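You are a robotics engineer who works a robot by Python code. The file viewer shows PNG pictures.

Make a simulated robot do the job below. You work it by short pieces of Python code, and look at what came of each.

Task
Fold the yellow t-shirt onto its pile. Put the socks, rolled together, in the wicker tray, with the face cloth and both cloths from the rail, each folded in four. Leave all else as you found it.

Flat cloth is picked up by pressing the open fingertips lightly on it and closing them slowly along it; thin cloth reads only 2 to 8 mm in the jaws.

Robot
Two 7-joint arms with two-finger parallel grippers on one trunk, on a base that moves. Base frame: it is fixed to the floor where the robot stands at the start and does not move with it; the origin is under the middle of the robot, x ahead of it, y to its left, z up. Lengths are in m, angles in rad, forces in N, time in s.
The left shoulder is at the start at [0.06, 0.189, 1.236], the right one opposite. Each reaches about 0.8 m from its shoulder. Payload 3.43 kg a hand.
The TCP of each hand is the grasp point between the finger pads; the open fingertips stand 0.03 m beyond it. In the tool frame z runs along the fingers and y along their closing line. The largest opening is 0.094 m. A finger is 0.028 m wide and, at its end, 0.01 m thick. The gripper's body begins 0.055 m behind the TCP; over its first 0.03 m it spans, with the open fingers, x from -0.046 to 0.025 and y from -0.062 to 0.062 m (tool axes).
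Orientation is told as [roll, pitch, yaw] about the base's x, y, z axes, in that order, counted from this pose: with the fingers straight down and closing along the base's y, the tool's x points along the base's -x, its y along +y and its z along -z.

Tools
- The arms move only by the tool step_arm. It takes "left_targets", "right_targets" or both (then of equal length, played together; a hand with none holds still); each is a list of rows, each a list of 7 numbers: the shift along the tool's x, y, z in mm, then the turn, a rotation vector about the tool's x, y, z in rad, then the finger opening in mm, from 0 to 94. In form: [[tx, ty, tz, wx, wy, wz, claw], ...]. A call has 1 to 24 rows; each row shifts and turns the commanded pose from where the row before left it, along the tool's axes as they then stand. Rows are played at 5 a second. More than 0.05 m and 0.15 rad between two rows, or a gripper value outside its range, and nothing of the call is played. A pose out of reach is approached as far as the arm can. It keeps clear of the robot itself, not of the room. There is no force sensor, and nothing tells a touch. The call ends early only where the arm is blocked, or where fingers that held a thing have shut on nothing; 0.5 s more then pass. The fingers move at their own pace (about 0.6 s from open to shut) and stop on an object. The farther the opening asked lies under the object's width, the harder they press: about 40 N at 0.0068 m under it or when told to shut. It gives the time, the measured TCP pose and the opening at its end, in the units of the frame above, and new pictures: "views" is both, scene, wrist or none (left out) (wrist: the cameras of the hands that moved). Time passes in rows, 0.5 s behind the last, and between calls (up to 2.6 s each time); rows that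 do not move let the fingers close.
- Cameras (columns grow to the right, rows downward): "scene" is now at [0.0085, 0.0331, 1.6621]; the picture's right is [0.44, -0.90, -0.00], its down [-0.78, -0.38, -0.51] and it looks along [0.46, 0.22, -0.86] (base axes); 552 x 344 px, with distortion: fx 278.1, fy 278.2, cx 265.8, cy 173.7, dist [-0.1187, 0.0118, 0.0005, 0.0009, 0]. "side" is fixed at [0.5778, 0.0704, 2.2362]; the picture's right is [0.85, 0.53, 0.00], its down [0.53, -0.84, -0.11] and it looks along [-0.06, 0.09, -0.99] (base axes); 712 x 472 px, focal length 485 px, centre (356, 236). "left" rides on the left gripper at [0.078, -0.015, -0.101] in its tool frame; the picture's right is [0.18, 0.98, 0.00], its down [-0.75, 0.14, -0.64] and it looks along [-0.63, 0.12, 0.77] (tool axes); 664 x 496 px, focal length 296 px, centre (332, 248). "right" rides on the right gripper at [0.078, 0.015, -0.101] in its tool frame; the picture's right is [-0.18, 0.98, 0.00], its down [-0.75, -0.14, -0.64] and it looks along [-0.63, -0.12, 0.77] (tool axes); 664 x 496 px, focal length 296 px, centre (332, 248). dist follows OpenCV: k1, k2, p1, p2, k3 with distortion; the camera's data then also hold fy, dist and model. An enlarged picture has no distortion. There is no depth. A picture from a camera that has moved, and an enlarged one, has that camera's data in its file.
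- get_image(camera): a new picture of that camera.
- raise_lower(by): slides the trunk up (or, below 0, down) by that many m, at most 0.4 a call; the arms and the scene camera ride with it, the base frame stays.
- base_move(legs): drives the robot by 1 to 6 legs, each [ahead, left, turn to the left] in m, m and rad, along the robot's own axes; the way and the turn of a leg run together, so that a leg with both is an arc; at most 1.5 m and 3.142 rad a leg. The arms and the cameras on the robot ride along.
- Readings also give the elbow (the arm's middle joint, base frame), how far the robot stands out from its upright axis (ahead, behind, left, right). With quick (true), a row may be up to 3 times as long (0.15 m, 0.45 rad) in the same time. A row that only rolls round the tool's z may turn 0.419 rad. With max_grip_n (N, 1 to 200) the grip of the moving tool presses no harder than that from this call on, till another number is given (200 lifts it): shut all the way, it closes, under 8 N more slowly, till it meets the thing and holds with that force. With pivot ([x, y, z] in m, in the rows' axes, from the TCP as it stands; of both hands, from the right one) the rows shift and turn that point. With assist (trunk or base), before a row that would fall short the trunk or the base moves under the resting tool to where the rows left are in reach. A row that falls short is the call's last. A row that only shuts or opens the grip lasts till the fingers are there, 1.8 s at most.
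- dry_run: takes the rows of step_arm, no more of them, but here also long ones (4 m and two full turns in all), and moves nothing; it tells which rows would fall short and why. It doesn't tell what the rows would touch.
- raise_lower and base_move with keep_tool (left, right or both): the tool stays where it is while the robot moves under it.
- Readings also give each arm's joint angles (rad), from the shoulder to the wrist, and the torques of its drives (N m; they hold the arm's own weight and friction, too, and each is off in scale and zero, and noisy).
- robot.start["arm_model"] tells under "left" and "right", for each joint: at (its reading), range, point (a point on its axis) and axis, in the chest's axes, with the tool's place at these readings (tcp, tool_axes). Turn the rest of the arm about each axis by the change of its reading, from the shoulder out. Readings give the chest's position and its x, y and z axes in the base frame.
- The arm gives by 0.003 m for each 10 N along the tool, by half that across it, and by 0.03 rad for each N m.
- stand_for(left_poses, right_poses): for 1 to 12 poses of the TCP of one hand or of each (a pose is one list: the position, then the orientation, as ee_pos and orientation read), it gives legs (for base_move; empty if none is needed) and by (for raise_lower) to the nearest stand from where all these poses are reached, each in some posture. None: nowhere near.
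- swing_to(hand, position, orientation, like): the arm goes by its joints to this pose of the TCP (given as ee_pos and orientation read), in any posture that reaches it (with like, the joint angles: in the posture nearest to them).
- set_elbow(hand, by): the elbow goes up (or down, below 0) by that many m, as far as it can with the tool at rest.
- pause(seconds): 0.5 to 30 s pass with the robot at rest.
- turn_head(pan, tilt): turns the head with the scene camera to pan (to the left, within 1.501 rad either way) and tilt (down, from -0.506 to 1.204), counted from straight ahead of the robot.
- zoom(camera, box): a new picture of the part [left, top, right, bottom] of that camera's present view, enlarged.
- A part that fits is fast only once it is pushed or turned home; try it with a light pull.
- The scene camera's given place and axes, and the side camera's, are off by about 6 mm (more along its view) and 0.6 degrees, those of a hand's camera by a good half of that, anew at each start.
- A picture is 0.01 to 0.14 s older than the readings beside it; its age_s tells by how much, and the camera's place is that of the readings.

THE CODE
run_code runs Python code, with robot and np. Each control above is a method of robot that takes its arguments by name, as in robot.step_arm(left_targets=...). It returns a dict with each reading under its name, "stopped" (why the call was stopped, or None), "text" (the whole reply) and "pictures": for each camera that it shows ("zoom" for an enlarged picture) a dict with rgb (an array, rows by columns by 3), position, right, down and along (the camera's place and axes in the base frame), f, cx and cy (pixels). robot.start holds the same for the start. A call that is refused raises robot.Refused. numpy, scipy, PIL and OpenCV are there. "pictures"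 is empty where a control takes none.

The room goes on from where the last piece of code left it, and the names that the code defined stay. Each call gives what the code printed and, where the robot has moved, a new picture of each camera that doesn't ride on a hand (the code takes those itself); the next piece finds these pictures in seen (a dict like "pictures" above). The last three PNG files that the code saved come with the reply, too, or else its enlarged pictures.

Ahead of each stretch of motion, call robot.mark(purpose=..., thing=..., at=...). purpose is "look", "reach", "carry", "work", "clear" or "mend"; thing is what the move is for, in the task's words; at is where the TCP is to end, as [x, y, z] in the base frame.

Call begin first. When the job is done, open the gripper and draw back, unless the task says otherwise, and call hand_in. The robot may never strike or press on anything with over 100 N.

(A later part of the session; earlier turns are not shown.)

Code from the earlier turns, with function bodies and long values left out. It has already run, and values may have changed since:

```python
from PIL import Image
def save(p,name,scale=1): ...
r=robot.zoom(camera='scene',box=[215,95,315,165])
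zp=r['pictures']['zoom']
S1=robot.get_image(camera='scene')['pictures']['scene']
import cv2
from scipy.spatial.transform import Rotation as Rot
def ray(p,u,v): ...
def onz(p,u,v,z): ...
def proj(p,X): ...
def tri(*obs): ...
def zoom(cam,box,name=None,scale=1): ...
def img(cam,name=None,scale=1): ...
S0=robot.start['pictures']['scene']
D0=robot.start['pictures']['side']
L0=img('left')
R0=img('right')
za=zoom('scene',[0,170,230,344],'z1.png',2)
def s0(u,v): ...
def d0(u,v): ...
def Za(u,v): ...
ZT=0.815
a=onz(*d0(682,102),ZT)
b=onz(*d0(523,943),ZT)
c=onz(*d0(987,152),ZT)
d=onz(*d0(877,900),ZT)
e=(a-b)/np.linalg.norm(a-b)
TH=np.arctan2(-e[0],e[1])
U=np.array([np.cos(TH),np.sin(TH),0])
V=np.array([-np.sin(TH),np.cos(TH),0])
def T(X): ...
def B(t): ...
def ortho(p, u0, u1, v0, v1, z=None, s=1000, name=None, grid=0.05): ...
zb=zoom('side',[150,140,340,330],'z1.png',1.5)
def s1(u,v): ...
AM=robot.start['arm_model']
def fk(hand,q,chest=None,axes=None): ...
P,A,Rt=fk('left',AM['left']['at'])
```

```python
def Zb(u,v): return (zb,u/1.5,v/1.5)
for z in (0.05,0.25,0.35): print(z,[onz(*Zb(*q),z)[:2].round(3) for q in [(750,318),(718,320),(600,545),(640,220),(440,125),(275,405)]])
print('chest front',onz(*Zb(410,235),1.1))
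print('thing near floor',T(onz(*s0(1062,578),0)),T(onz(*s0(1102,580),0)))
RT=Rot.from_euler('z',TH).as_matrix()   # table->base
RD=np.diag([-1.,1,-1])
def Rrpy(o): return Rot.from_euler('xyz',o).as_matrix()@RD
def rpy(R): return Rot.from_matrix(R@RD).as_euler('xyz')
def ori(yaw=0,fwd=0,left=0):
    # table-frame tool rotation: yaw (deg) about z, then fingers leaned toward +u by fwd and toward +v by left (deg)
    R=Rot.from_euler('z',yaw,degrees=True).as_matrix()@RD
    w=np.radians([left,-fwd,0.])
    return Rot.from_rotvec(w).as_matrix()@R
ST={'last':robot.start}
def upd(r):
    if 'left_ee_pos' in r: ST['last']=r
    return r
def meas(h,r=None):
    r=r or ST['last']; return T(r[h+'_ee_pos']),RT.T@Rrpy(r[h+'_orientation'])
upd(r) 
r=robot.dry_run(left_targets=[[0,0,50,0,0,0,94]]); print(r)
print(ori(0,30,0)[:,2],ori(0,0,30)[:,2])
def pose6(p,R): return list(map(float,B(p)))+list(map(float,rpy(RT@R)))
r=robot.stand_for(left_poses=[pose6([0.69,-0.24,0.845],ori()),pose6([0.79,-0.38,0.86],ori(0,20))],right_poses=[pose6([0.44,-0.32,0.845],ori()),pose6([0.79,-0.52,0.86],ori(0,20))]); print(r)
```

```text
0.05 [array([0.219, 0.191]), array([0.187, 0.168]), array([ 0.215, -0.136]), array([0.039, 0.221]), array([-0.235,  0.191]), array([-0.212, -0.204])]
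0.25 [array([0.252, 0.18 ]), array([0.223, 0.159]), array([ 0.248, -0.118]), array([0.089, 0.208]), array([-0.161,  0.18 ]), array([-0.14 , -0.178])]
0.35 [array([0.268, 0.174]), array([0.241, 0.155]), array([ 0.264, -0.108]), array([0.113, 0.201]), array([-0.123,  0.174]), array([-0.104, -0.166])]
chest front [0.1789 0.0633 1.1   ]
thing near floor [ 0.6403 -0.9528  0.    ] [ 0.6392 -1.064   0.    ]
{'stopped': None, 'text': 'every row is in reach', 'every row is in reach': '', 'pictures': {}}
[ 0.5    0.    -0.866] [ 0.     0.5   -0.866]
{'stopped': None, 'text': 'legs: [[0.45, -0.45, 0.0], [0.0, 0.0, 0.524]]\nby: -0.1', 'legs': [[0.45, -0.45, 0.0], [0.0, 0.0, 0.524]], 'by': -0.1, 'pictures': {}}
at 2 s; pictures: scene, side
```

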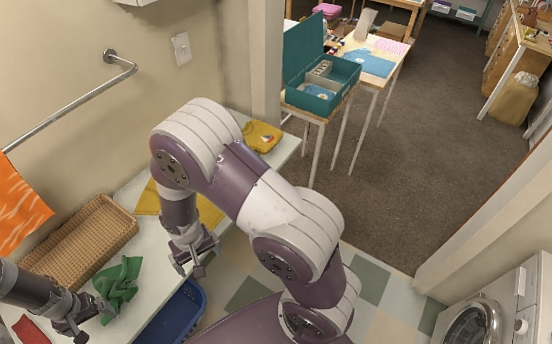

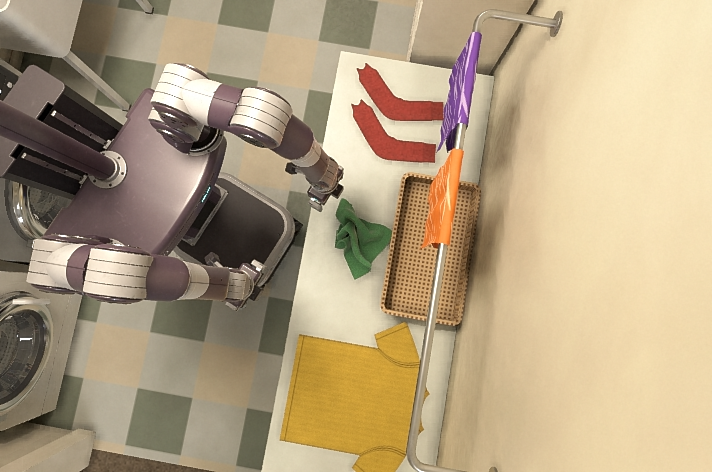

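```python
from scipy.optimize import least_squares
def chest_T(stand):
    # stand: (u,v,heading rel. table, chest z)
    return np.array([stand[0],stand[1],stand[3]]),Rot.from_euler('z',stand[2]).as_matrix()
def cur_stand(r=None):
    r=r or ST['last']; c=T(r['chest position']); return (c[0],c[1],r['robot x, y, heading'][2]-TH,c[2])
def rod(a,t):
    K=np.array([[0,-a[2],a[1]],[a[2],0,-a[0]],[-a[1],a[0],0]]); return np.eye(3)+np.sin(t)*K+(1-np.cos(t))*K@K
_M={h:(np.array(AM[h]['point']+[AM[h]['tcp']],float),np.array([np.array(a)/np.linalg.norm(a) for a in AM[h]['axis']]),Rot.from_matrix(np.array(AM[h]['tool_axes'],float).T).as_matrix(),np.array(AM[h]['at']),np.array(AM[h]['range'])) for h in ('left','right')}
def fkT(h,q,stand):
    P0,A0,R0_,at,_=_M[h]; c,C=chest_T(stand)
    Rc=C.copy(); P=[c+C@P0[0]]; A=[]
    for i in range(7):
        A.append(Rc@A0[i]); Rc=Rc@rod(A0[i],q[i]-at[i]); P.append(P[-1]+Rc@(P0[i+1]-P0[i]))
    return np.array(P),np.array(A),Rc@R0_
def ik(h,p,R,stand,q0,it=60):
    q=np.array(q0,float); lo,hi=_M[h][4].T; lo=lo+0.03; hi=hi-0.03
    for k in range(it):
        P,A,Rt=fkT(h,q,stand)
        e=np.r_[p-P[-1],0.3*Rot.from_matrix(R@Rt.T).as_rotvec()]
        if np.linalg.norm(e)<2e-4: break
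        J=np.vstack([np.cross(A,P[-1]-P[:7]).T,0.3*A.T])
        act=np.ones(7,bool)
        for _ in range(3):
            Jm=J*act; dq=Jm.T@np.linalg.solve(Jm@Jm.T+1e-4*np.eye(6),e)
            bad=((q<=lo)&(dq<0))|((q>=hi)&(dq>0))
            if not bad.any(): break
            act&=~bad
        q=np.clip(q+dq*min(1,0.2/max(1e-9,abs(dq).max())),lo,hi)
    return q,np.linalg.norm(e)
def spheres(h,q,stand):
    P,A,R=fkT(h,q,stand); S=[]
    def seg(a,b,r,n=4):
        for t in np.linspace(0,1,n): S.append(np.r_[a+(b-a)*t,r])
    seg(P[1],P[2],0.06); seg(P[2],P[3],0.06); seg(P[3]-0.02*A[3],P[3]+0.02*A[3],0.062,2); seg(P[3],P[4],0.05,3); seg(P[4],P[5],0.042,6); seg(P[5],P[7]-0.09*R[:,2],0.042,4)
    t=P[7]; sg=-1 if h=='left' else 1
    seg(t+R@[-0.01,-0.04,-0.07],t+R@[-0.01,0.04,-0.07],0.033,4); S.append(np.r_[t+R@[0.085,0.015*sg,-0.108],0.028]); seg(t-0.04*R[:,2],t+0.012*R[:,2],0.02,3)
    return np.array(S)
def clear(ql,qr,stand):
    a=spheres('left',ql,stand); b=spheres('right',qr,stand)
    d=(np.linalg.norm(a[:,None,:3]-b[None,:,:3],axis=2)-a[:,None,3]-b[None,:,3]).min()
    s=np.vstack([a,b])
    rail=(np.sqrt((s[:,0]-0.713)**2+(s[:,2]-1.295)**2+np.clip(-0.47-s[:,1],0,9)**2)-s[:,3]-0.012).min()
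    arm=(np.sqrt(np.clip(0.713-s[:,0],0,9)**2+(s[:,2]-1.295)**2+(s[:,1]+0.465)**2)-s[:,3]-0.012).min()
    wall=(0.866-s[:,0]-s[:,3]).min()
    fr=(np.hypot(np.clip(0.62-s[:,0],0,9),np.clip(s[:,1]+0.95,0,9))-s[:,3]).min()
    return dict(arms=round(d,3),rail=round(min(rail,arm),3),wall=round(wall,3),frame=round(fr,3))
def test(stand,seq,q=None):
    q=q or {h:np.array(ST['last'][h+'_joint angles']) for h in ('left','right')}
    q=dict(q)
    for L,R_ in seq:
        er=[]
        for h,x in (('left',L),('right',R_)):
            e=0
            if x is not None: q[h],e=ik(h,np.array(x[0],float),x[1],stand,q[h])
            er.append(round(float(e),3))
        print(er,clear(q['left'],q['right'],stand),q['left'].round(2),q['right'].round(2))
    return q
seq=[(([0.685,-0.255,0.845],ori(0)),([0.445,-0.325,0.845],ori(0))),
     (([0.685,-0.366,0.95],ori(0,0,10)),([0.445,-0.366,0.89],ori(0,0,15))),
     (([0.685,-0.477,0.85],ori(0,0,30)),([0.445,-0.407,0.85],ori(0,0,30))),
     (([0.445,-0.577,0.845],ori(0)),([0.685,-0.647,0.845],ori(0))),
     (([0.445,-0.495,0.85],ori(0,0,-30)),([0.685,-0.425,0.85],ori(0,0,-30))),
     (([0.445,-0.385,0.845],ori(0,0,-10)),([0.445,-0.517,0.845],ori(0,0,10))),
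     (([0.62,-0.385,1.0],ori(0,0,-10)),([0.62,-0.517,1.0],ori(0,0,10))),
     (([0.78,-0.385,0.86],ori(0,10,-10)),([0.78,-0.517,0.86],ori(0,10,10))),
     (([0.5,-0.25,0.96],ori(0,0,0)),([0.62,-0.45,0.845],ori(90))),
     (None,([0.62,-0.65,1.1],ori(0))),
     (None,([0.64,-0.82,1.08],ori(-90))),
     (None,([0.46,-0.82,0.88],ori(-90))),
]
for st in [(0.14,-0.46,0,1.236),(0.17,-0.46,0,1.18)]:
    print(st); test(st,seq)
```

```text
(0.14, -0.46, 0, 1.236)
[0.0, 0.0] {'arms': np.float64(0.005), 'rail': np.float64(0.1), 'wall': np.float64(0.138), 'frame': np.float64(0.458)} [ 0.03  1.2   0.41  0.93  0.    0.6  -0.04] [-0.92  1.05  0.4   1.41  0.    0.28  0.92]
[0.0, 0.0] {'arms': np.float64(0.022), 'rail': np.float64(0.064), 'wall': np.float64(0.138), 'frame': np.float64(0.439)} [-0.26  0.97  0.39  1.03 -0.23  0.81  0.43] [-0.75  0.41  1.25  1.16  0.94  0.24 -0.15]
[0.049, 0.0] {'arms': np.float64(-0.021), 'rail': np.float64(0.146), 'wall': np.float64(0.172), 'frame': np.float64(0.364)} [-0.55  1.57 -0.13  1.02 -0.53  0.93  0.91] [-0.52  0.39  1.63  0.9   1.67  0.45 -1.1 ]
[0.0, 0.0] {'arms': np.float64(-0.002), 'rail': np.float64(0.175), 'wall': np.float64(0.138), 'frame': np.float64(0.23)} [-0.89  1.19  0.07  1.69  0.01  0.18  0.88] [-0.01  1.25  0.29  1.03 -0.    0.58  0.01]
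[0.0, 0.057] {'arms': np.float64(-0.02), 'rail': np.float64(0.15), 'wall': np.float64(0.176), 'frame': np.float64(0.419)} [-0.46  0.38  1.62  0.95  1.68  0.47 -1.18] [-0.58  1.58 -0.15  1.01 -0.52  0.93  0.92]
[0.0, 0.0] {'arms': np.float64(0.012), 'rail': np.float64(0.191), 'wall': np.float64(0.337), 'frame': np.float64(0.352)} [-0.31  0.36  1.45  1.25  1.4   0.17 -1.09] [-0.37  0.86  0.63  1.84 -0.59 -0.3   0.94]
[0.0, 0.01] {'arms': np.float64(0.016), 'rail': np.float64(0.073), 'wall': np.float64(0.203), 'frame': np.float64(0.309)} [-0.18  0.86  0.01  1.75  0.35  0.52 -0.12] [-0.21  0.97 -0.21  1.88 -2.72 -0.5   2.97]
[0.0, 0.025] {'arms': np.float64(0.024), 'rail': np.float64(0.102), 'wall': np.float64(0.055), 'frame': np.float64(0.281)} [-0.14  1.66 -0.18  0.76  0.23  0.71 -0.02] [-0.15  1.58 -0.16  0.95 -2.78 -0.57  2.97]
[0.0, 0.035] {'arms': np.float64(0.133), 'rail': np.float64(0.123), 'wall': np.float64(0.185), 'frame': np.float64(0.361)} [ 0.07  0.73  0.14  2.21  0.01  0.07 -0.09] [-0.4   1.43 -0.25  1.61 -2.83 -0.32  1.68]
[0.0, 0.059] {'arms': np.float64(0.256), 'rail': np.float64(0.168), 'wall': np.float64(0.219), 'frame': np.float64(0.216)} [ 0.07  0.73  0.14  2.21  0.01  0.07 -0.09] [ 0.09  0.61 -0.04  1.93 -2.83 -0.61  2.8 ]
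[0.0, 0.268] {'arms': np.float64(0.258), 'rail': np.float64(0.168), 'wall': np.float64(0.291), 'frame': np.float64(0.058)} [ 0.07  0.73  0.14  2.21  0.01  0.07 -0.09] [ 0.78  0.83 -0.32  2.05 -2.83 -0.56  2.97]
[0.0, 0.0] {'arms': np.float64(0.258), 'rail': np.float64(0.168), 'wall': np.float64(0.323), 'frame': np.float64(0.137)} [ 0.07  0.73  0.14  2.21  0.01  0.07 -0.09] [ 0.58  0.82  0.47  1.85 -1.98  0.    2.97]
(0.17, -0.46, 0, 1.18)
[0.0, 0.0] {'arms': np.float64(0.003), 'rail': np.float64(0.088), 'wall': np.float64(0.138), 'frame': np.float64(0.434)} [ 0.04  0.93  0.51  1.18  0.    0.54 -0.04] [-0.98  0.85  0.42  1.59  0.    0.29  0.98]
[0.0, 0.0] {'arms': np.float64(0.03), 'rail': np.float64(0.063), 'wall': np.float64(0.138), 'frame': np.float64(0.431)} [-0.28  0.74  0.43  1.23 -0.23  0.8   0.44] [-0.82  0.2   1.18  1.42  0.9   0.23 -0.05]
[0.036, 0.0] {'arms': np.float64(-0.012), 'rail': np.float64(0.132), 'wall': np.float64(0.16), 'frame': np.float64(0.356)} [-0.58  1.35 -0.04  1.18 -0.52  0.93  0.94] [-0.57  0.07  1.63  1.22  1.74  0.44 -1.12]
[0.0, 0.0] {'arms': np.float64(-0.003), 'rail': np.float64(0.165), 'wall': np.float64(0.138), 'frame': np.float64(0.23)} [-0.95  0.96  0.17  1.82  0.01  0.19  0.95] [-0.01  1.02  0.28  1.34 -0.    0.49  0.01]
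[0.0, 0.044] {'arms': np.float64(-0.013), 'rail': np.float64(0.136), 'wall': np.float64(0.165), 'frame': np.float64(0.411)} [-0.51  0.06  1.62  1.27  1.75  0.46 -1.2 ] [-0.61  1.36 -0.05  1.17 -0.51  0.93  0.95]
[0.0, 0.0] {'arms': np.float64(0.012), 'rail': np.float64(0.187), 'wall': np.float64(0.334), 'frame': np.float64(0.353)} [-0.34  0.09  1.42  1.56  1.48  0.17 -1.12] [-0.42  0.64  0.65  2.05 -0.54 -0.31  0.95]
[0.0, 0.016] {'arms': np.float64(0.02), 'rail': np.float64(0.075), 'wall': np.float64(0.203), 'frame': np.float64(0.307)} [-0.2   0.72 -0.11  1.96  0.33  0.56 -0.08] [-0.21  0.74 -0.13  2.   -2.72 -0.52  2.97]
[0.0, 0.016] {'arms': np.float64(0.02), 'rail': np.float64(0.071), 'wall': np.float64(0.055), 'frame': np.float64(0.279)} [-0.15  1.38 -0.18  1.22  0.28  0.55 -0.08] [-0.17  1.32 -0.09  1.22 -2.76 -0.5   2.97]
[0.0, 0.032] {'arms': np.float64(0.133), 'rail': np.float64(0.114), 'wall': np.float64(0.183), 'frame': np.float64(0.36)} [ 0.08  0.56  0.03  2.42  0.    0.14 -0.08] [-0.43  1.16 -0.1   1.76 -2.83 -0.29  1.71]
[0.0, 0.066] {'arms': np.float64(0.25), 'rail': np.float64(0.175), 'wall': np.float64(0.219), 'frame': np.float64(0.215)} [ 0.08  0.56  0.03  2.42  0.    0.14 -0.08] [ 0.11  0.56 -0.29  2.14 -2.83 -0.69  2.8 ]
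[0.0, 0.259] {'arms': np.float64(0.258), 'rail': np.float64(0.175), 'wall': np.float64(0.295), 'frame': np.float64(0.063)} [ 0.08  0.56  0.03  2.42  0.    0.14 -0.08] [ 0.84  0.61 -0.25  2.12 -2.83 -0.63  2.97]
[0.0, 0.0] {'arms': np.float64(0.258), 'rail': np.float64(0.175), 'wall': np.float64(0.323), 'frame': np.float64(0.137)} [ 0.08  0.56  0.03  2.42  0.    0.14 -0.08] [ 0.63  0.68  0.36  2.11 -2.04  0.    2.97]
at 2 s; pictures: none, as the robot has not moved
```

```python
_c=clear
def clear(ql,qr,stand): return {k:float(v) for k,v in _c(ql,qr,stand).items()}
seqL=[(([0.64,-0.253,0.92],ori(20)),([0.45,-0.35,0.92],ori(-60))),
     (([0.684,-0.253,0.845],ori(35)),([0.455,-0.305,0.845],ori(-90,0,5))),
     (([0.684,-0.366,0.94],ori(0,8,5)),([0.46,-0.366,0.89],ori(-90,0,30))),
     (([0.684,-0.479,0.85],ori(-35,8,12)),([0.46,-0.427,0.85],ori(-90,0,55)))]
for st in [(0.12,-0.46,0,1.236),(0.12,-0.37,0,1.236),(0.11,-0.33,-0.2,1.236)]:
    print(st); test(st,seqL)
```

```text
(0.12, -0.46, 0, 1.236)
[0.0, 0.0] {'arms': 0.023, 'rail': 0.1, 'wall': 0.17, 'frame': 0.469} [0.04 0.89 0.49 1.19 0.   0.58 0.31] [-0.83  0.83  0.38  1.58  0.    0.35  1.88]
[0.0, 0.0] {'arms': 0.004, 'rail': 0.115, 'wall': 0.118, 'frame': 0.471} [0.04 1.29 0.34 0.84 0.   0.68 0.57] [-0.87  1.1   0.35  1.34  0.2   0.29  2.24]
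[0.0, 0.0] {'arms': 0.062, 'rail': 0.087, 'wall': 0.149, 'frame': 0.41} [-0.23  0.94  0.44  1.07 -0.21  0.59  0.4 ] [-0.57  0.36  1.52  0.85  1.36  0.45  0.88]
[0.0, 0.001] {'arms': 0.055, 'rail': 0.157, 'wall': 0.128, 'frame': 0.341} [-0.48  1.48  0.19  0.63 -0.33  0.85  0.09] [-0.19  0.7   1.63  0.6   1.61  0.93  0.27]
(0.12, -0.37, 0, 1.236)
[0.0, 0.0] {'arms': 0.019, 'rail': 0.101, 'wall': 0.17, 'frame': 0.517} [-0.15  0.91  0.47  1.17  0.    0.59  0.5 ] [-0.66  0.7   0.48  1.79  0.    0.17  1.7 ]
[0.0, 0.0] {'arms': -0.003, 'rail': 0.118, 'wall': 0.118, 'frame': 0.524} [-0.14  1.31  0.32  0.81  0.    0.7   0.75] [-0.71  0.91  0.59  1.48  0.57  0.12  1.72]
[0.0, 0.0] {'arms': 0.062, 'rail': 0.093, 'wall': 0.149, 'frame': 0.44} [-0.4   1.06  0.34  0.94 -0.21  0.71  0.55] [-0.31  0.23  1.62  0.98  1.32  0.51  0.65]
[0.025, 0.006] {'arms': 0.047, 'rail': 0.182, 'wall': 0.146, 'frame': 0.305} [-0.62  1.73 -0.19  0.65 -0.31  0.93  0.18] [ 0.12  1.15  0.57  1.59  1.57  0.93 -0.21]
(0.11, -0.33, -0.2, 1.236)
[0.0, 0.0] {'arms': 0.034, 'rail': 0.093, 'wall': 0.17, 'frame': 0.527} [-0.02  0.84  0.52  1.26  0.    0.52  0.56] [-0.71  0.75  0.44  1.71  0.    0.24  1.55]
[0.0, 0.0] {'arms': 0.022, 'rail': 0.1, 'wall': 0.118, 'frame': 0.546} [0.   1.21 0.4  0.92 0.   0.61 0.81] [-0.76  0.99  0.47  1.47  0.43  0.18  1.71]
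[0.0, 0.0] {'arms': 0.062, 'rail': 0.088, 'wall': 0.149, 'frame': 0.457} [-0.27  1.    0.38  1.02 -0.23  0.67  0.64] [-0.38  0.45  1.33  1.04  1.2   0.56  0.63]
[0.022, 0.005] {'arms': 0.049, 'rail': 0.171, 'wall': 0.143, 'frame': 0.323} [-0.48  1.69 -0.14  0.67 -0.31  0.93  0.25] [-0.    1.55 -0.21  1.88  1.43  0.93 -0.09]
at 2 s; pictures: none, as the robot has not moved
```

```python
def leg_to(u,v,hd):
    x,y,h=ST['last']['robot x, y, heading']; g=B([u,v,0])[:2]; d=g-np.array([x,y]); th=TH+hd-h
    c,s=np.cos(h),np.sin(h); d=np.array([c*d[0]+s*d[1],-s*d[0]+c*d[1]])
    if abs(th)<1e-4: return [float(d[0]),float(d[1]),float(th)]
    Vm=np.array([[np.sin(th),-(1-np.cos(th))],[1-np.cos(th),np.sin(th)]])/th
    w=np.linalg.solve(Vm,d); return [float(w[0]),float(w[1]),float(th)]
def show(r=None):
    r=r or ST['last']
    print('t',r['clock'],'stopped',r['stopped'],'stand',np.round(cur_stand(r),4))
    for h in ('left','right'):
        p,R=meas(h,r); print(h,p.round(4),'z',R[:,2].round(3),'y',R[:,1].round(3),'grip',r[h+'_grip_width'],'q',r[h+'_joint angles'],'tau',r[h+'_joint torques'])
lg=leg_to(0.135,-0.45,0); print(lg)
robot.mark(purpose='reach',thing='yellow t-shirt',at=list(map(float,B([0.50,-0.20,0.95]))))
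r=upd(robot.base_move(legs=[lg])); show()
r=upd(robot.turn_head(pan=0.0,tilt=1.0))
S2=r['pictures']['scene']; D2=img('side'); L2=img('left','l.png'); R2=img('right','r.png'); save(S2,'s.png',2)
```

```text
[0.21572591153493886, -0.41986983580221054, 0.3805753681490198]
t 5.2 stopped None stand [ 0.1389 -0.4503  0.0144  1.2358]
left [ 0.5005 -0.1935  0.9504] z [-0.009 -0.003 -1.   ] y [-0.01   1.    -0.003] grip 0.094 q [0.206, 0.414, 0.747, 1.772, 0.003, 0.218, -0.213] tau [-0.24, -11.34, -7.01, -2.41, 0.01, 0.03, 0.01]
right [ 0.4847 -0.5097  1.0093] z [ 0.003  0.003 -1.   ] y [-0.01   1.     0.003] grip 0.094 q [-0.412, 0.387, 0.443, 2.023, 0.01, 0.281, 0.405] tau [-0.34, -9.5, -6.61, -2.09, -0.04, 0.06, 0.03]
at 7 s; pictures: scene, side, l.png, r.png, s.png
```

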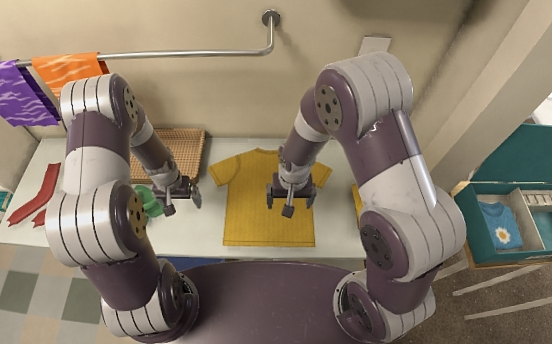

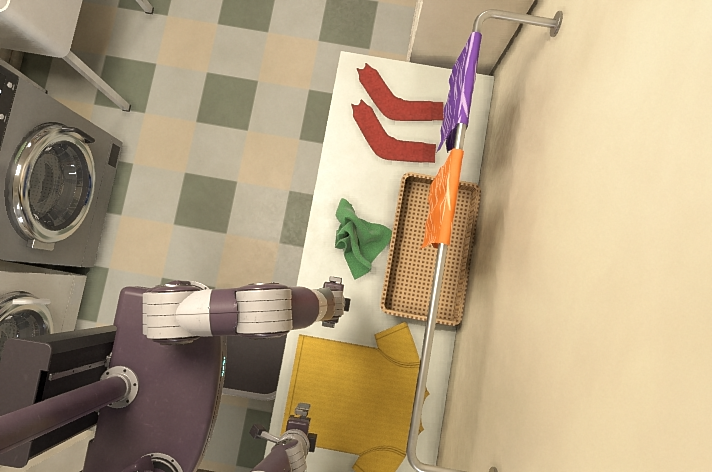

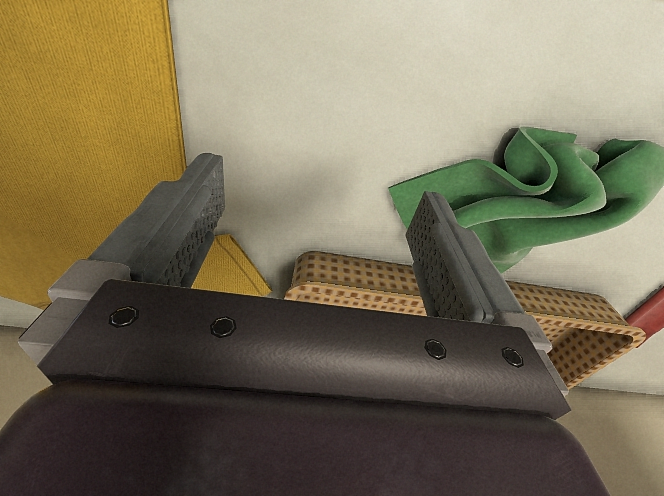

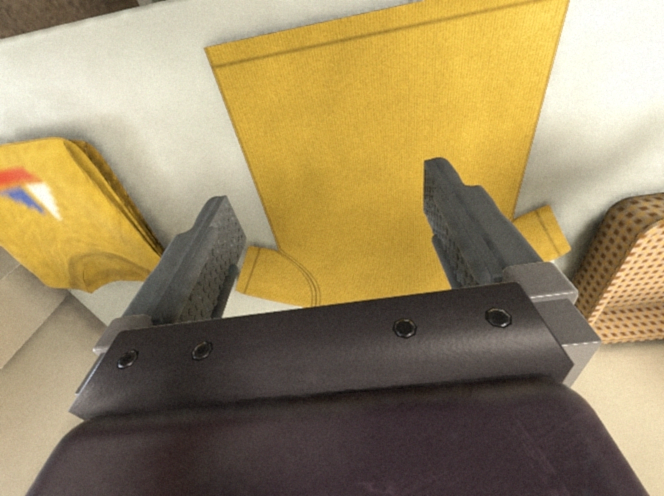

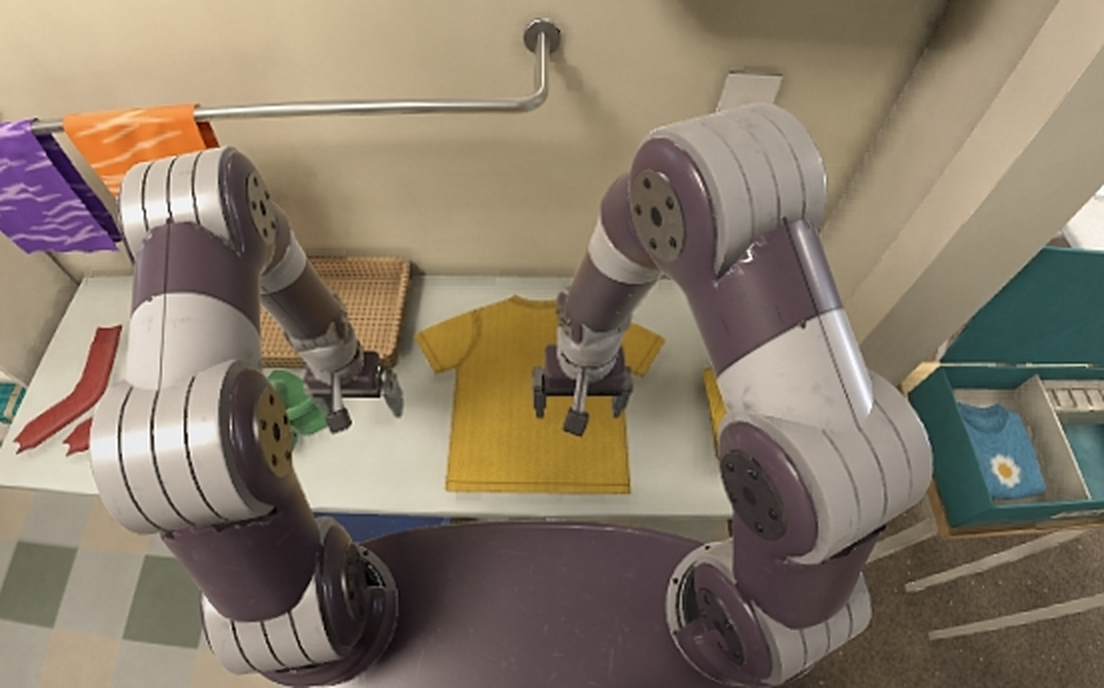

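```python
Zs=zoom('scene',[190,135,370,255],'z1.png',2)
Zd=zoom('side',[270,260,450,472],'z2.png',2)
Zr=zoom('right',[0,0,664,400],'z3.png',2)
print(Zs['rgb'].shape,Zd['rgb'].shape,Zr['rgb'].shape)
```

```text
(347, 552, 3) (472, 712, 3) (496, 664, 3)
at 7 s; pictures: z1.png, z2.png, z3.png
```

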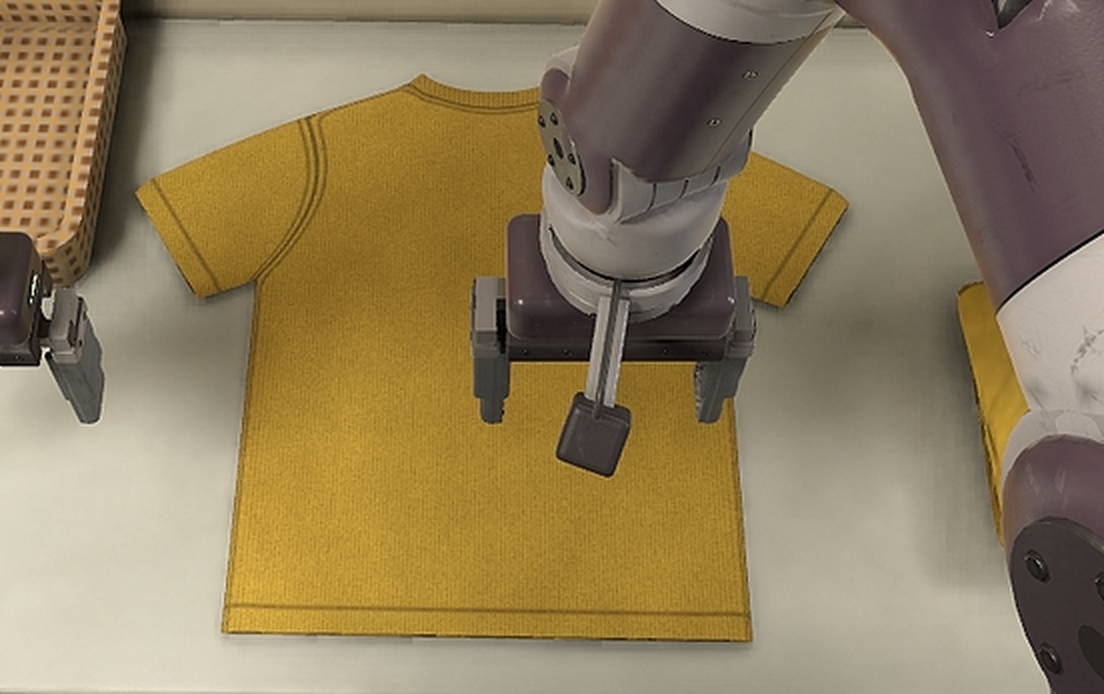

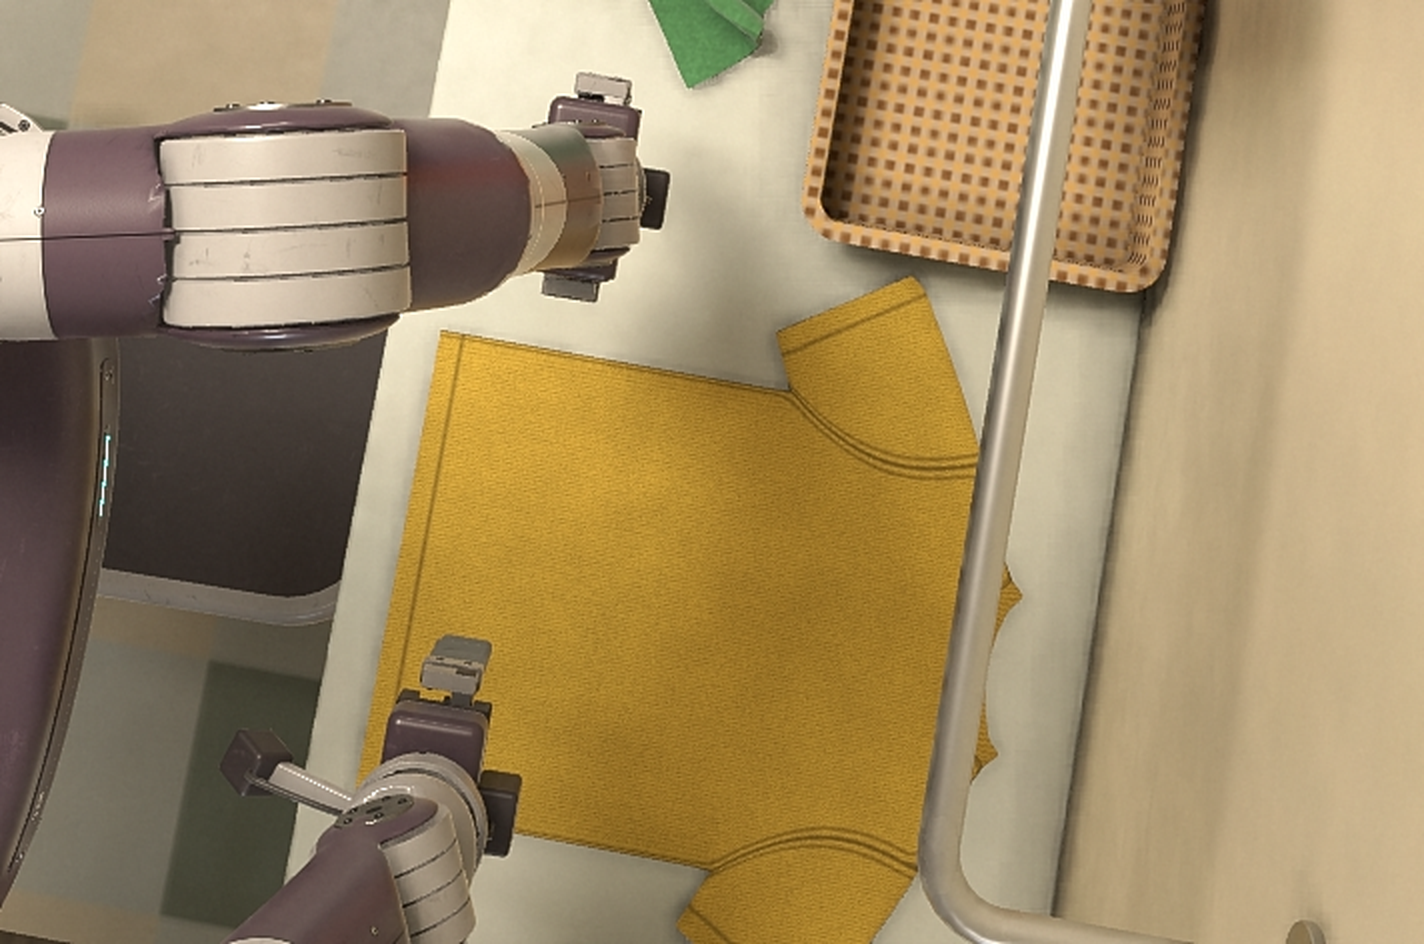

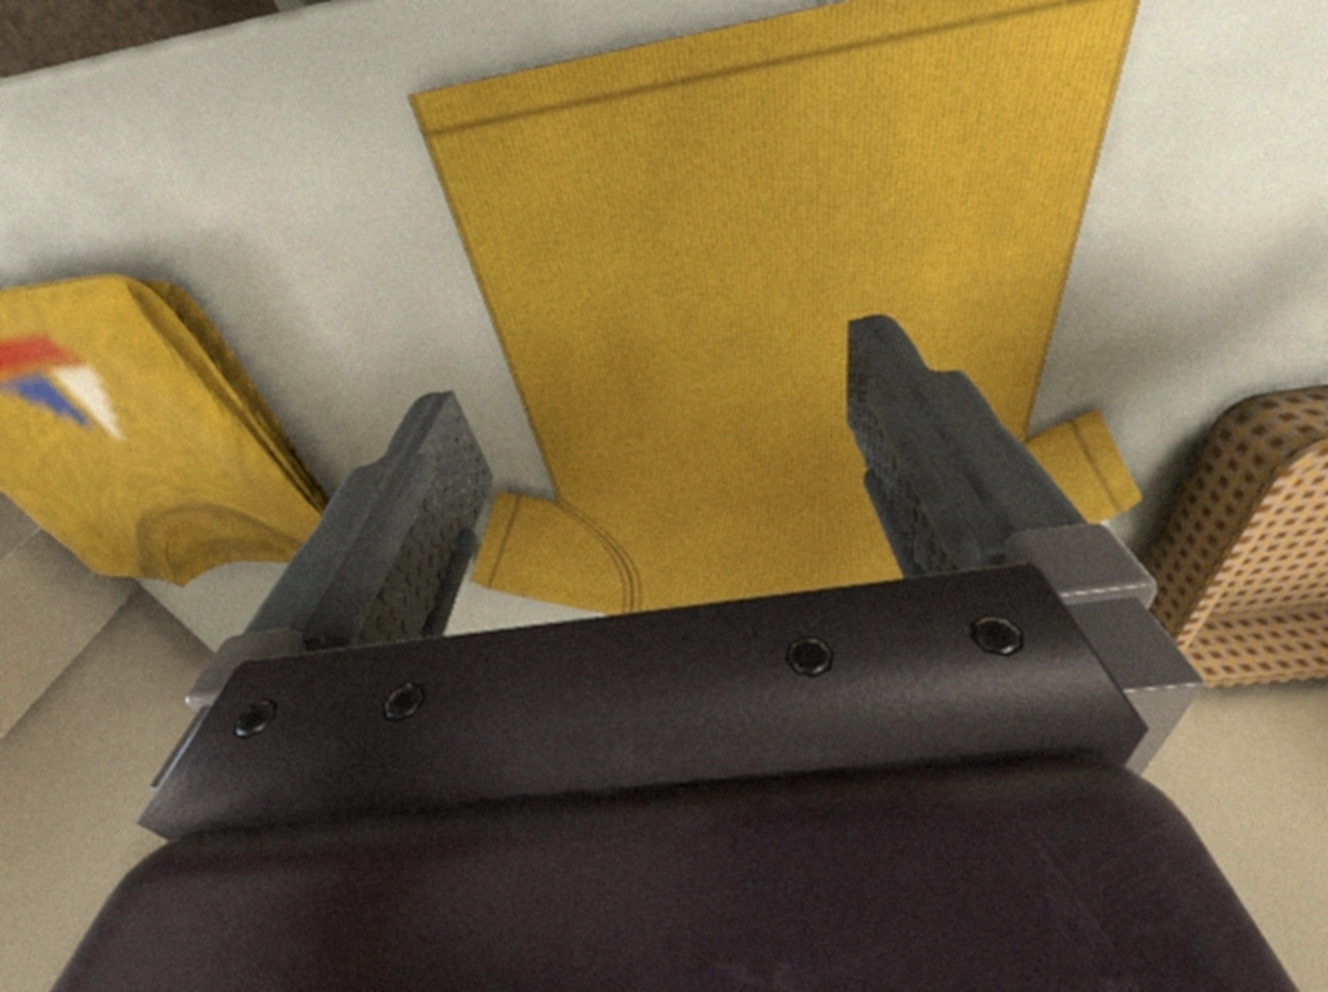

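```python
Zl=zoom('left',[150,110,510,330],'z1.png',2)
Zr2=zoom('right',[150,110,510,330],'z2.png',2)
Zs2=zoom('scene',[255,160,335,225],'z3.png',2)
for h,p in (('left',Zl),('right',Zr2)):
    t=np.array(ST['last'][h+'_ee_pos']); R=Rrpy(ST['last'][h+'_orientation'])
    print(h,[(sx,sy,(proj(p,t+R@[sx*0.014,sy*0.047,0.03])[0]*2).round(0)) for sx in (1,-1) for sy in (1,-1)])
```

```text
left [(1, 1, array([1028.,  395.])), (1, -1, array([321., 274.])), (-1, 1, array([957., 556.])), (-1, -1, array([325., 460.]))]
right [(1, 1, array([1021.,  279.])), (1, -1, array([315., 402.])), (-1, 1, array([1018.,  464.])), (-1, -1, array([387., 562.]))]
at 7 s; pictures: z1.png, z2.png, z3.png
```

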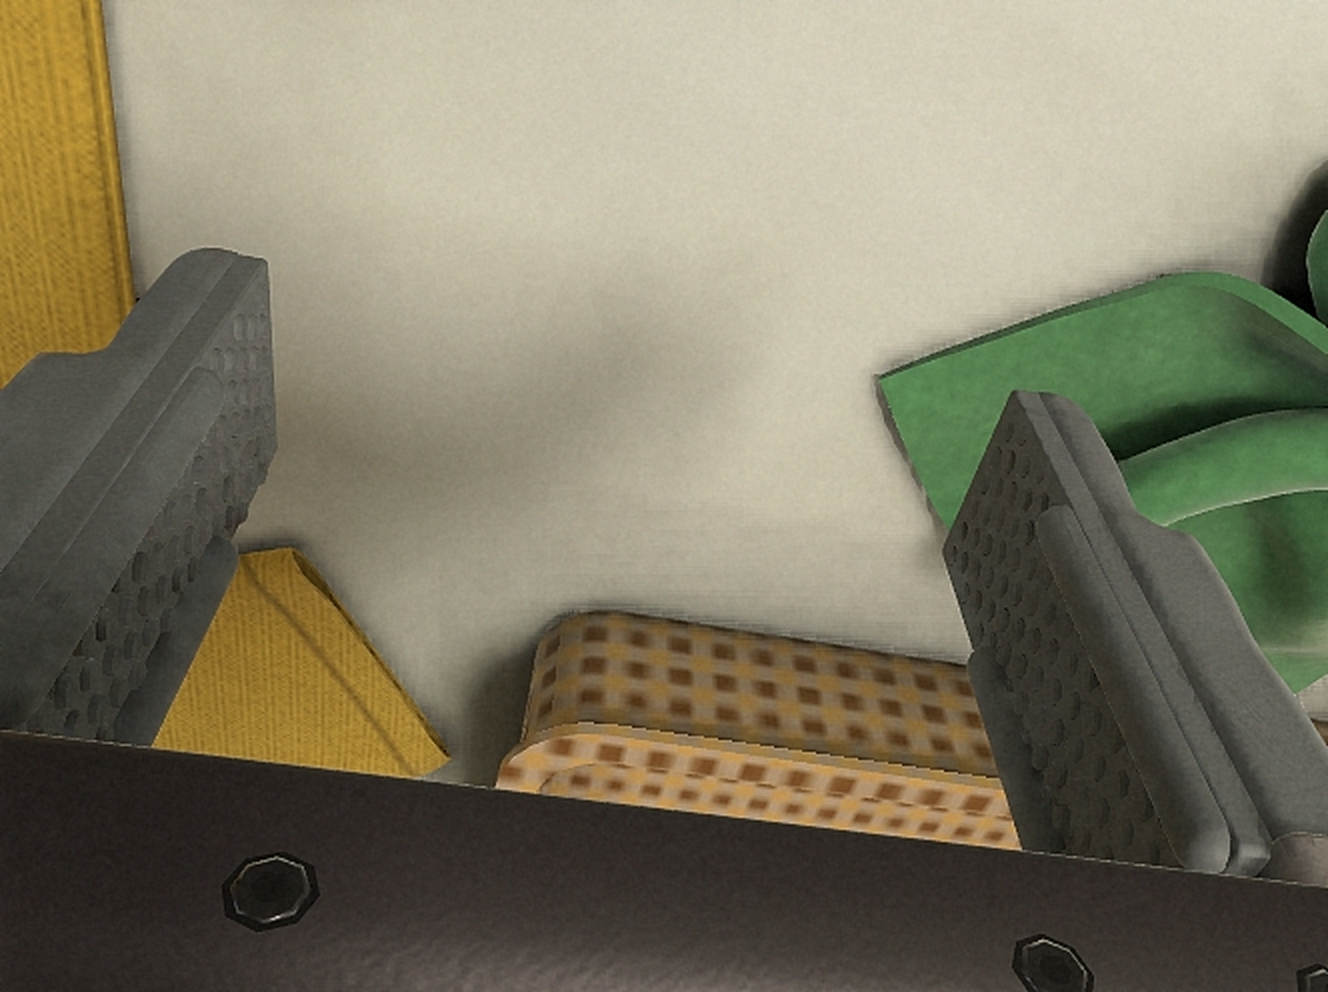

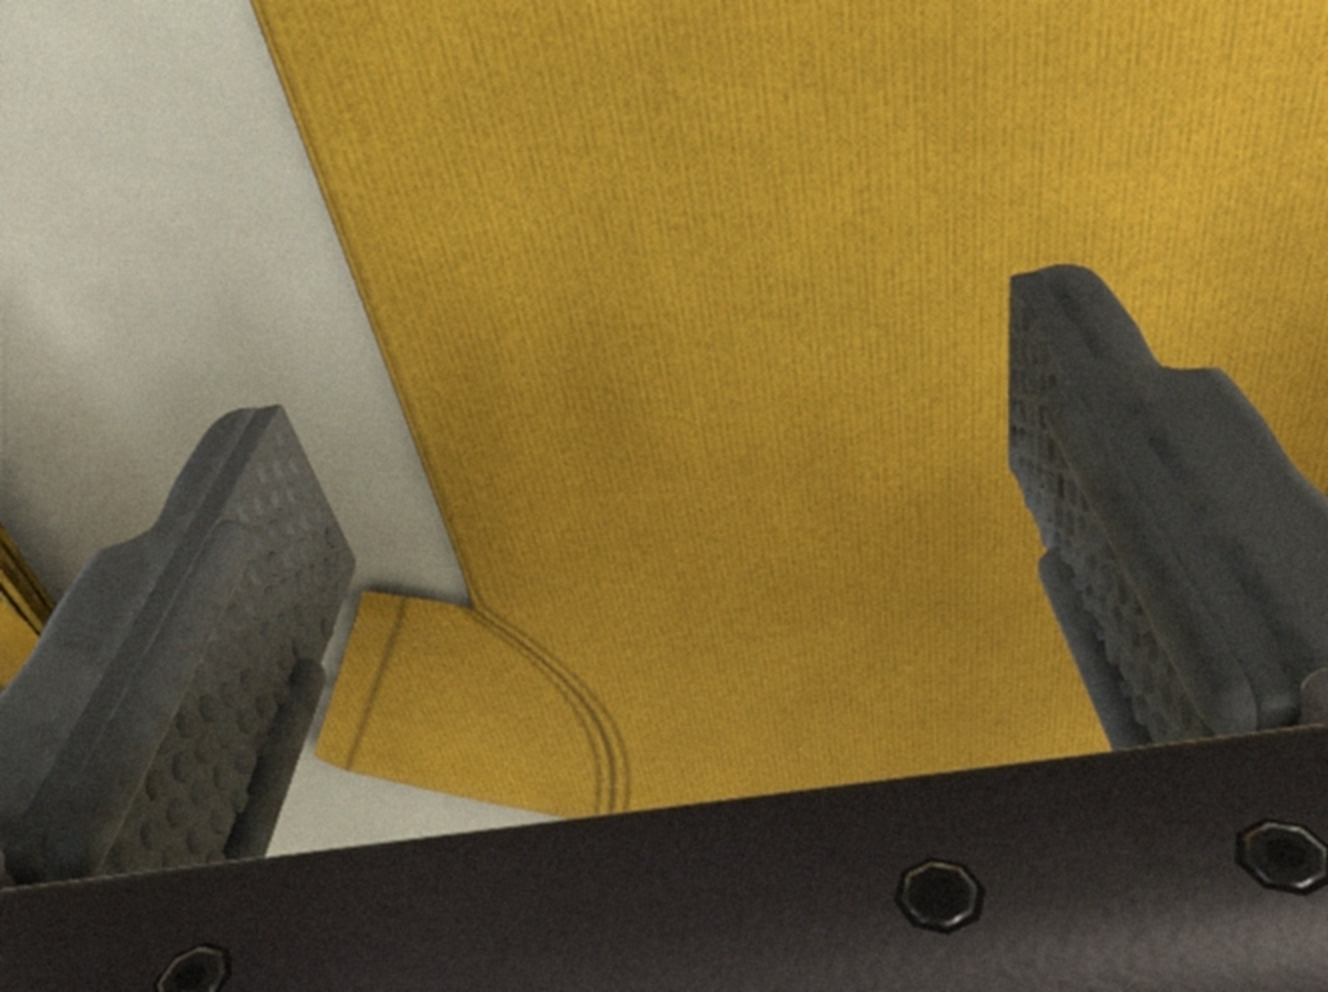

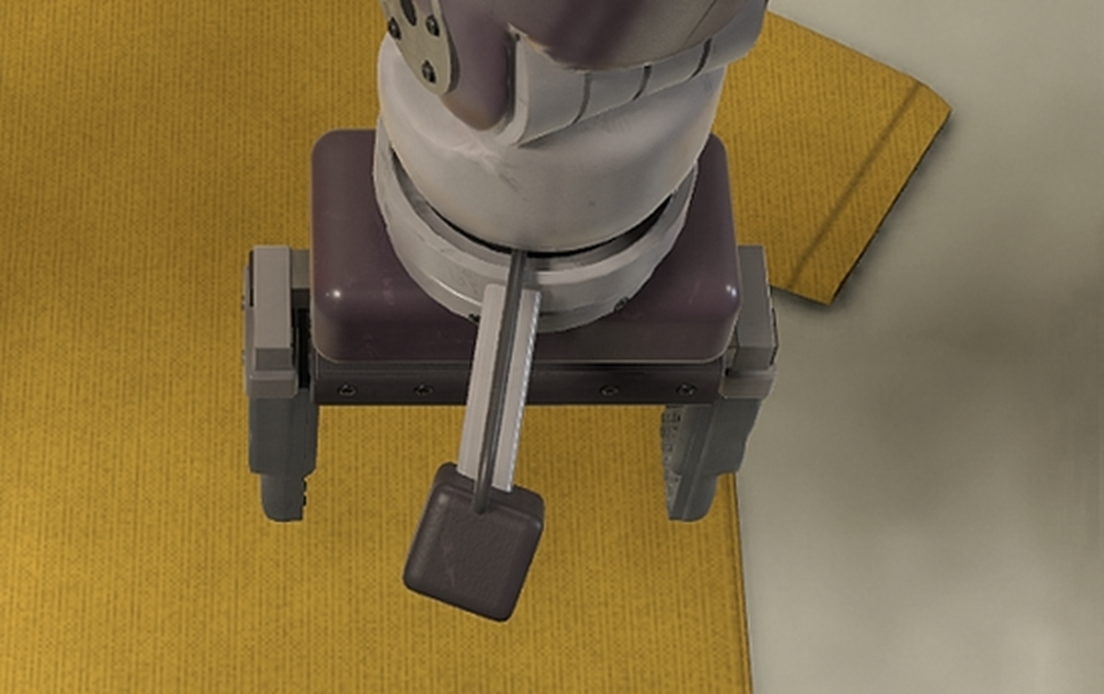

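```python
CAL={c:np.zeros(6) for c in ('side','scene','left','right')}
def corr(p,c,x=None):
    x=CAL[c] if x is None else x
    M=np.array([p['right'],p['down'],p['along']],float).T
    q=dict(p); q['position']=np.array(p['position'],float)+M@x[:3]
    M2=M@Rot.from_rotvec(x[3:]).as_matrix(); q['right'],q['down'],q['along']=M2.T
    return q
OB=[]
def ob(n,p,c,u,v,s,sig=1.0): OB.append((n,p,c,u/s,v/s,sig))
for n,l in dict(
 hemL=[(Zs,'scene',221,632,2),(Zd,'side',441,330,2),(R0,'right',302,243,1)],
 hemR=[(Zs,'scene',752,642,2),(D0,'side',560,881,2),(Zr,'right',409,95,2)],
 slLin=[(Zs,'scene',200,297,2),(Zd,'side',777,332,2),(Zr,'right',1099,411,2),(Zl,'left',294,548,2),(S0,'scene',890,378,2.5)],
 slLout=[(Zs,'scene',135,192,2),(Zd,'side',912,276,2),(Zr,'right',1143,497,2),(Zl,'left',450,762,2),(S0,'scene',849,332,2.5),(za,'scene',700,151,2)],
 armL=[(Zs,'scene',256,282,2),(Zd,'side',790,391,2),(Zr,'right',1027,438,2)],
 slRin=[(Zs,'scene',782,306,2),(Zd,'side',677,925,2),(Zr2,'right',363,592,2)],
 slRout=[(Zs,'scene',849,204,2),(Zr2,'right',316,755,2)],
 armR=[(Zd,'side',706,869,2),(Zr2,'right',470,606,2)],
 colL=[(Zs,'scene',422,73,2),(Zd,'side',1022,595,2),(S0,'scene',954,294,2.5)],
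 colR=[(Zd,'side',998,755,2),(S0,'scene',1013,302,2.5)],
 green=[(Zd,'side',692,88,2),(Zl,'left',880,377,2),(za,'scene',729,292,2),(S0,'scene',792,417,2.5)],
 tFL=[(S0,'scene',311,487,2.5),(D0,'side',682,102,2)],
 tFR=[(zp,'scene',688,335,1.5),(R0,'right',34,365,1)],
 tBL=[(D0,'side',987,152,2),(S2,'scene',80,277,2)],
 cuff1=[(za,'scene',224,541,2),(D0,'side',870,325,2),(L0,'left',598,309,1)],
 cuff2=[(za,'scene',153,608,2),(D0,'side',870,289,2)],
 orB=[(S0,'scene',748,209,2.5),(D0,'side',843,496,2),(za,'scene',402,153,2)],
 ).items():
    for o in l: ob(n,*o)
names=sorted(set(o[0] for o in OB))
X0=np.array([tri(*[(o[1],o[3],o[4]) for o in OB if o[0]==n])[0] for n in names])
r2=ST['last']; HP={h:(np.array(r2[h+'_ee_pos']),Rrpy(r2[h+'_orientation'])) for h in ('left','right')}
FT=[('left',Zl,'left',1,1,1016,391),('left',Zl,'left',1,-1,266,261),('left',Zl,'left',-1,1,942,552),('left',Zl,'left',-1,-1,277,450),
    ('right',Zr2,'right',1,1,1011,277),('right',Zr2,'right',1,-1,279,405),('right',Zr2,'right',-1,1,1009,467),('right',Zr2,'right',-1,-1,355,563)]
FS=[('right',Zs2,'scene',[0.014,0.053,0.03],283,520),('right',Zs2,'scene',[0.014,-0.053,0.03],688,519),('left',Zs,'scene',[0.014,-0.053,0.03],90,423),('right',Zd,'side',[0,0.057,0.028],466,637)]
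cams=['side','scene','left','right']
def res(x):
    c={k:x[6*i:6*i+6] for i,k in enumerate(cams)}; off={'left':x[24:27],'right':x[27:30]}; g=x[30:33]; zt=x[33]; X=x[34:].reshape(-1,3)
    R_=[]
    def cam(p,k):
        q=corr(p,k,c[k])
        if k in off: q['position']=q['position']+off[k]
        return q
    for n,p,k,u,v,s in OB:
        sg=max(1.0,p['f']/600)*(1.5 if k in off else 0.8)
        R_+=list((proj(cam(p,k),X[names.index(n)])[0]-[u,v])/sg)
    for h,p,k,sx,sy,u,v in FT:
        t,R=HP[h]; R_+=list((proj(corr(p,k,c[k]),t+R@[sx*g[0],sy*g[1],g[2]])[0]-[u/2,v/2])/1.5)
    for h,p,k,loc,u,v in FS:
        t,R=HP[h]; R_+=list((proj(cam(p,k),t+off[h]+R@loc)[0]-[u/2,v/2])/(p['f']/400))
    for k in cams:
        s=1 if k in('side','scene') else 0.55
        R_+=list(c[k][:3]/(s*np.array([0.004,0.004,0.007])))+list(c[k][3:]/(s*0.008))
    R_+=list(x[24:30]/0.0025)+list((g-[0.014,0.047,0.03])/[0.001,0.002,0.0007])
    for n in names:
        if n=='orB': continue
        R_.append((X[names.index(n),2]-zt-(0 if n[0]=='t' else 0.003))/0.001)
    return np.array(R_)
x0=np.r_[np.zeros(30),0.014,0.047,0.03,0.815,X0.ravel()]
so=least_squares(res,x0); x=so.x
print(so.cost,len(so.fun),np.abs(so.fun).max())
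cov=np.linalg.inv(so.jac.T@so.jac); sd=np.sqrt(np.diag(cov))
for i,k in enumerate(cams): print(k,x[6*i:6*i+6],sd[6*i:6*i+6]); CAL[k]=x[6*i:6*i+6].copy()
print('off',x[24:30],'g',x[30:33],'zt',x[33],sd[33])
PT={n:T(X) for n,X in zip(names,x[34:].reshape(-1,3))}
for n in names: print(n,PT[n])
```

```text
1049.4134157426963 173 24.390811418004812
side [-0.0062  0.0056 -0.0314  0.0076  0.0018 -0.0132] [0.0037 0.0034 0.0037 0.0024 0.0027 0.0025]
scene [ 0.0276 -0.0159 -0.0286 -0.0262 -0.0256 -0.0178] [0.0024 0.0027 0.0023 0.0026 0.0024 0.0018]
left [ 0.0094 -0.0036  0.0291 -0.0065 -0.0461  0.007 ] [0.0006 0.0007 0.0018 0.0039 0.0036 0.0027]
right [ 0.0014 -0.0016  0.0253  0.0152  0.0102 -0.009 ] [0.0004 0.0006 0.0019 0.0033 0.0026 0.0022]
off [ 0.014   0.0096 -0.0176 -0.0031 -0.0071  0.0081] g [0.0115 0.0401 0.029 ] zt 0.7848780523317354 0.0025586754135670233
armL [ 0.654  -0.3062  0.7872]
armR [ 0.6564 -0.616   0.7877]
colL [ 0.8291 -0.4054  0.7877]
colR [ 0.8327 -0.5102  0.7878]
cuff1 [0.7217 0.3075 0.7907]
cuff2 [0.725  0.3531 0.7886]
green [ 0.564  -0.1298  0.7859]
hemL [ 0.4176 -0.3114  0.7889]
hemR [ 0.424  -0.6184  0.7872]
orB [ 0.7002 -0.0204  1.0632]
slLin [ 0.64   -0.2697  0.7875]
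slLout [ 0.7192 -0.2197  0.7872]
slRin [ 0.6442 -0.6525  0.7877]
slRout [ 0.724  -0.7011  0.7877]
tBL [0.8625 0.6074 0.785 ]
tFL [0.3765 0.5872 0.7852]
tFR [ 0.3948 -0.9538  0.7849]
at 7 s; pictures: none, as the robot has not moved
```

```python
f0=res(x0)
for i,o in enumerate(OB): print(o[0],o[2],f0[2*i:2*i+2].round(1),so.fun[2*i:2*i+2].round(1))
print(so.fun[2*len(OB):].round(1))
```

```text
hemL scene [-1.3  6.4] [ 0.8 -1.4]
hemL side [0.3 2.4] [-0.3  1.2]
hemL right [2.9 1.7] [ 0.8 -4.2]
hemR scene [-0.2  1.6] [-2.  -1.3]
hemR side [-1.6  0.3] [ 0.2 -0.4]
hemR right [2.5 4.7] [-2.6 -0.3]
slLin scene [-1.7  5. ] [ 0.9 -1.3]
slLin side [-0.   2.9] [-0.1  0.7]
slLin right [-1.   0.1] [ 1.  -1.7]
slLin left [ 5.8 13.4] [-0.8  0.9]
slLin scene [0.5 1.8] [-3.6  3. ]
slLout scene [-0.1  3.6] [ 4.6 -0.5]
slLout side [0.  3.6] [-2.3  2.1]
slLout right [-1.5  1.1] [ 0.6 -0.6]
slLout left [4.2 9.3] [7.3 4.2]
slLout scene [2.8 2.8] [0.1 4.5]
slLout scene [-6.3  4.5] [ 6.3 -4.1]
armL scene [-1.6  2.6] [ 1.5 -2. ]
armL side [1.1 1.8] [-0.9  0.4]
armL right [0.7 0.4] [ 2.1 -1.6]
slRin scene [2.5 3.6] [0.8 0.5]
slRin side [-0.5  1.1] [-0.3 -1.2]
slRin right [5.8 3.4] [0.1 0.9]
slRout scene [2.5 2.9] [-0.2  0.8]
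slRout right [3.4 2.5] [-0.1  0.9]
armR side [-0.5  2.1] [-0.3 -0.4]
armR right [ 3.3 -0.9] [-0.2  0.4]
colL scene [-3.2  1. ] [ 0.6 -1.8]
colL side [2.  0.5] [-0.8 -1. ]
colL scene [1.4 0.6] [0.2 2. ]
colR side [ 0.4 -0.6] [ 0.  -0.2]
colR scene [0.4 0.1] [ 0.3 -0.1]
green side [-1.4  3.6] [4.3 6.8]
green left [-0.3 15. ] [ 6.6 -1.5]
green scene [-6.5  7.6] [  2.7 -10.2]
green scene [3.  3.1] [0.6 1.1]
tFL scene [-2.1 -0.2] [-3.1  1.8]
tFL side [0.1 2.4] [1.8 2.8]
tFR scene [1.9 1.4] [-0. -0.]
tFR right [1. 1.] [-0.1 -0.1]
tBL side [1.5 2.1] [-1.1 -1.9]
tBL scene [-1.7  0.9] [ 2.9 -1. ]
cuff1 scene [-38.9  37.6] [-5.7 12.5]
cuff1 side [-11.8  -9.8] [-1.4 -8.8]
cuff1 left [-49.9  16. ] [-24.4   5.3]
cuff2 scene [-13.3   9.6] [2.1 0.5]
cuff2 side [-0.6  5.5] [ 2.8 -3.2]
orB scene [1.9 0.7] [-4.4  1.5]
orB side [-1.2  5. ] [-0.5  1.1]
orB scene [-13.5   6.7] [ 0.1 -1.9]
[  0.3  -3.7  -2.7   1.2   2.7  -1.3   0.    1.3  -0.6   1.9   1.5  -1.3
  -1.2   0.3   0.3  -0.2  -2.7   1.   -2.5   2.6  -0.2  -3.3  -2.2   0.5
  -1.6   1.4  -4.5   1.    0.2  -1.6   6.9  -4.   -4.1  -3.3  -3.2  -2.2
   4.3  -1.7   7.5  -1.5 -10.5   1.6   0.6  -0.7   6.6   3.5   2.3  -2.1
   5.6   3.8  -7.1  -1.3  -2.8   3.3  -2.5  -3.4  -1.4  -0.7  -0.2  -0.2
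  -0.    2.9   0.8  -1.9   1.   -0.7  -0.4  -0.7  -0.2  -0.2   0.1   0.3
   0. ]
at 7 s; pictures: none, as the robot has not moved
```

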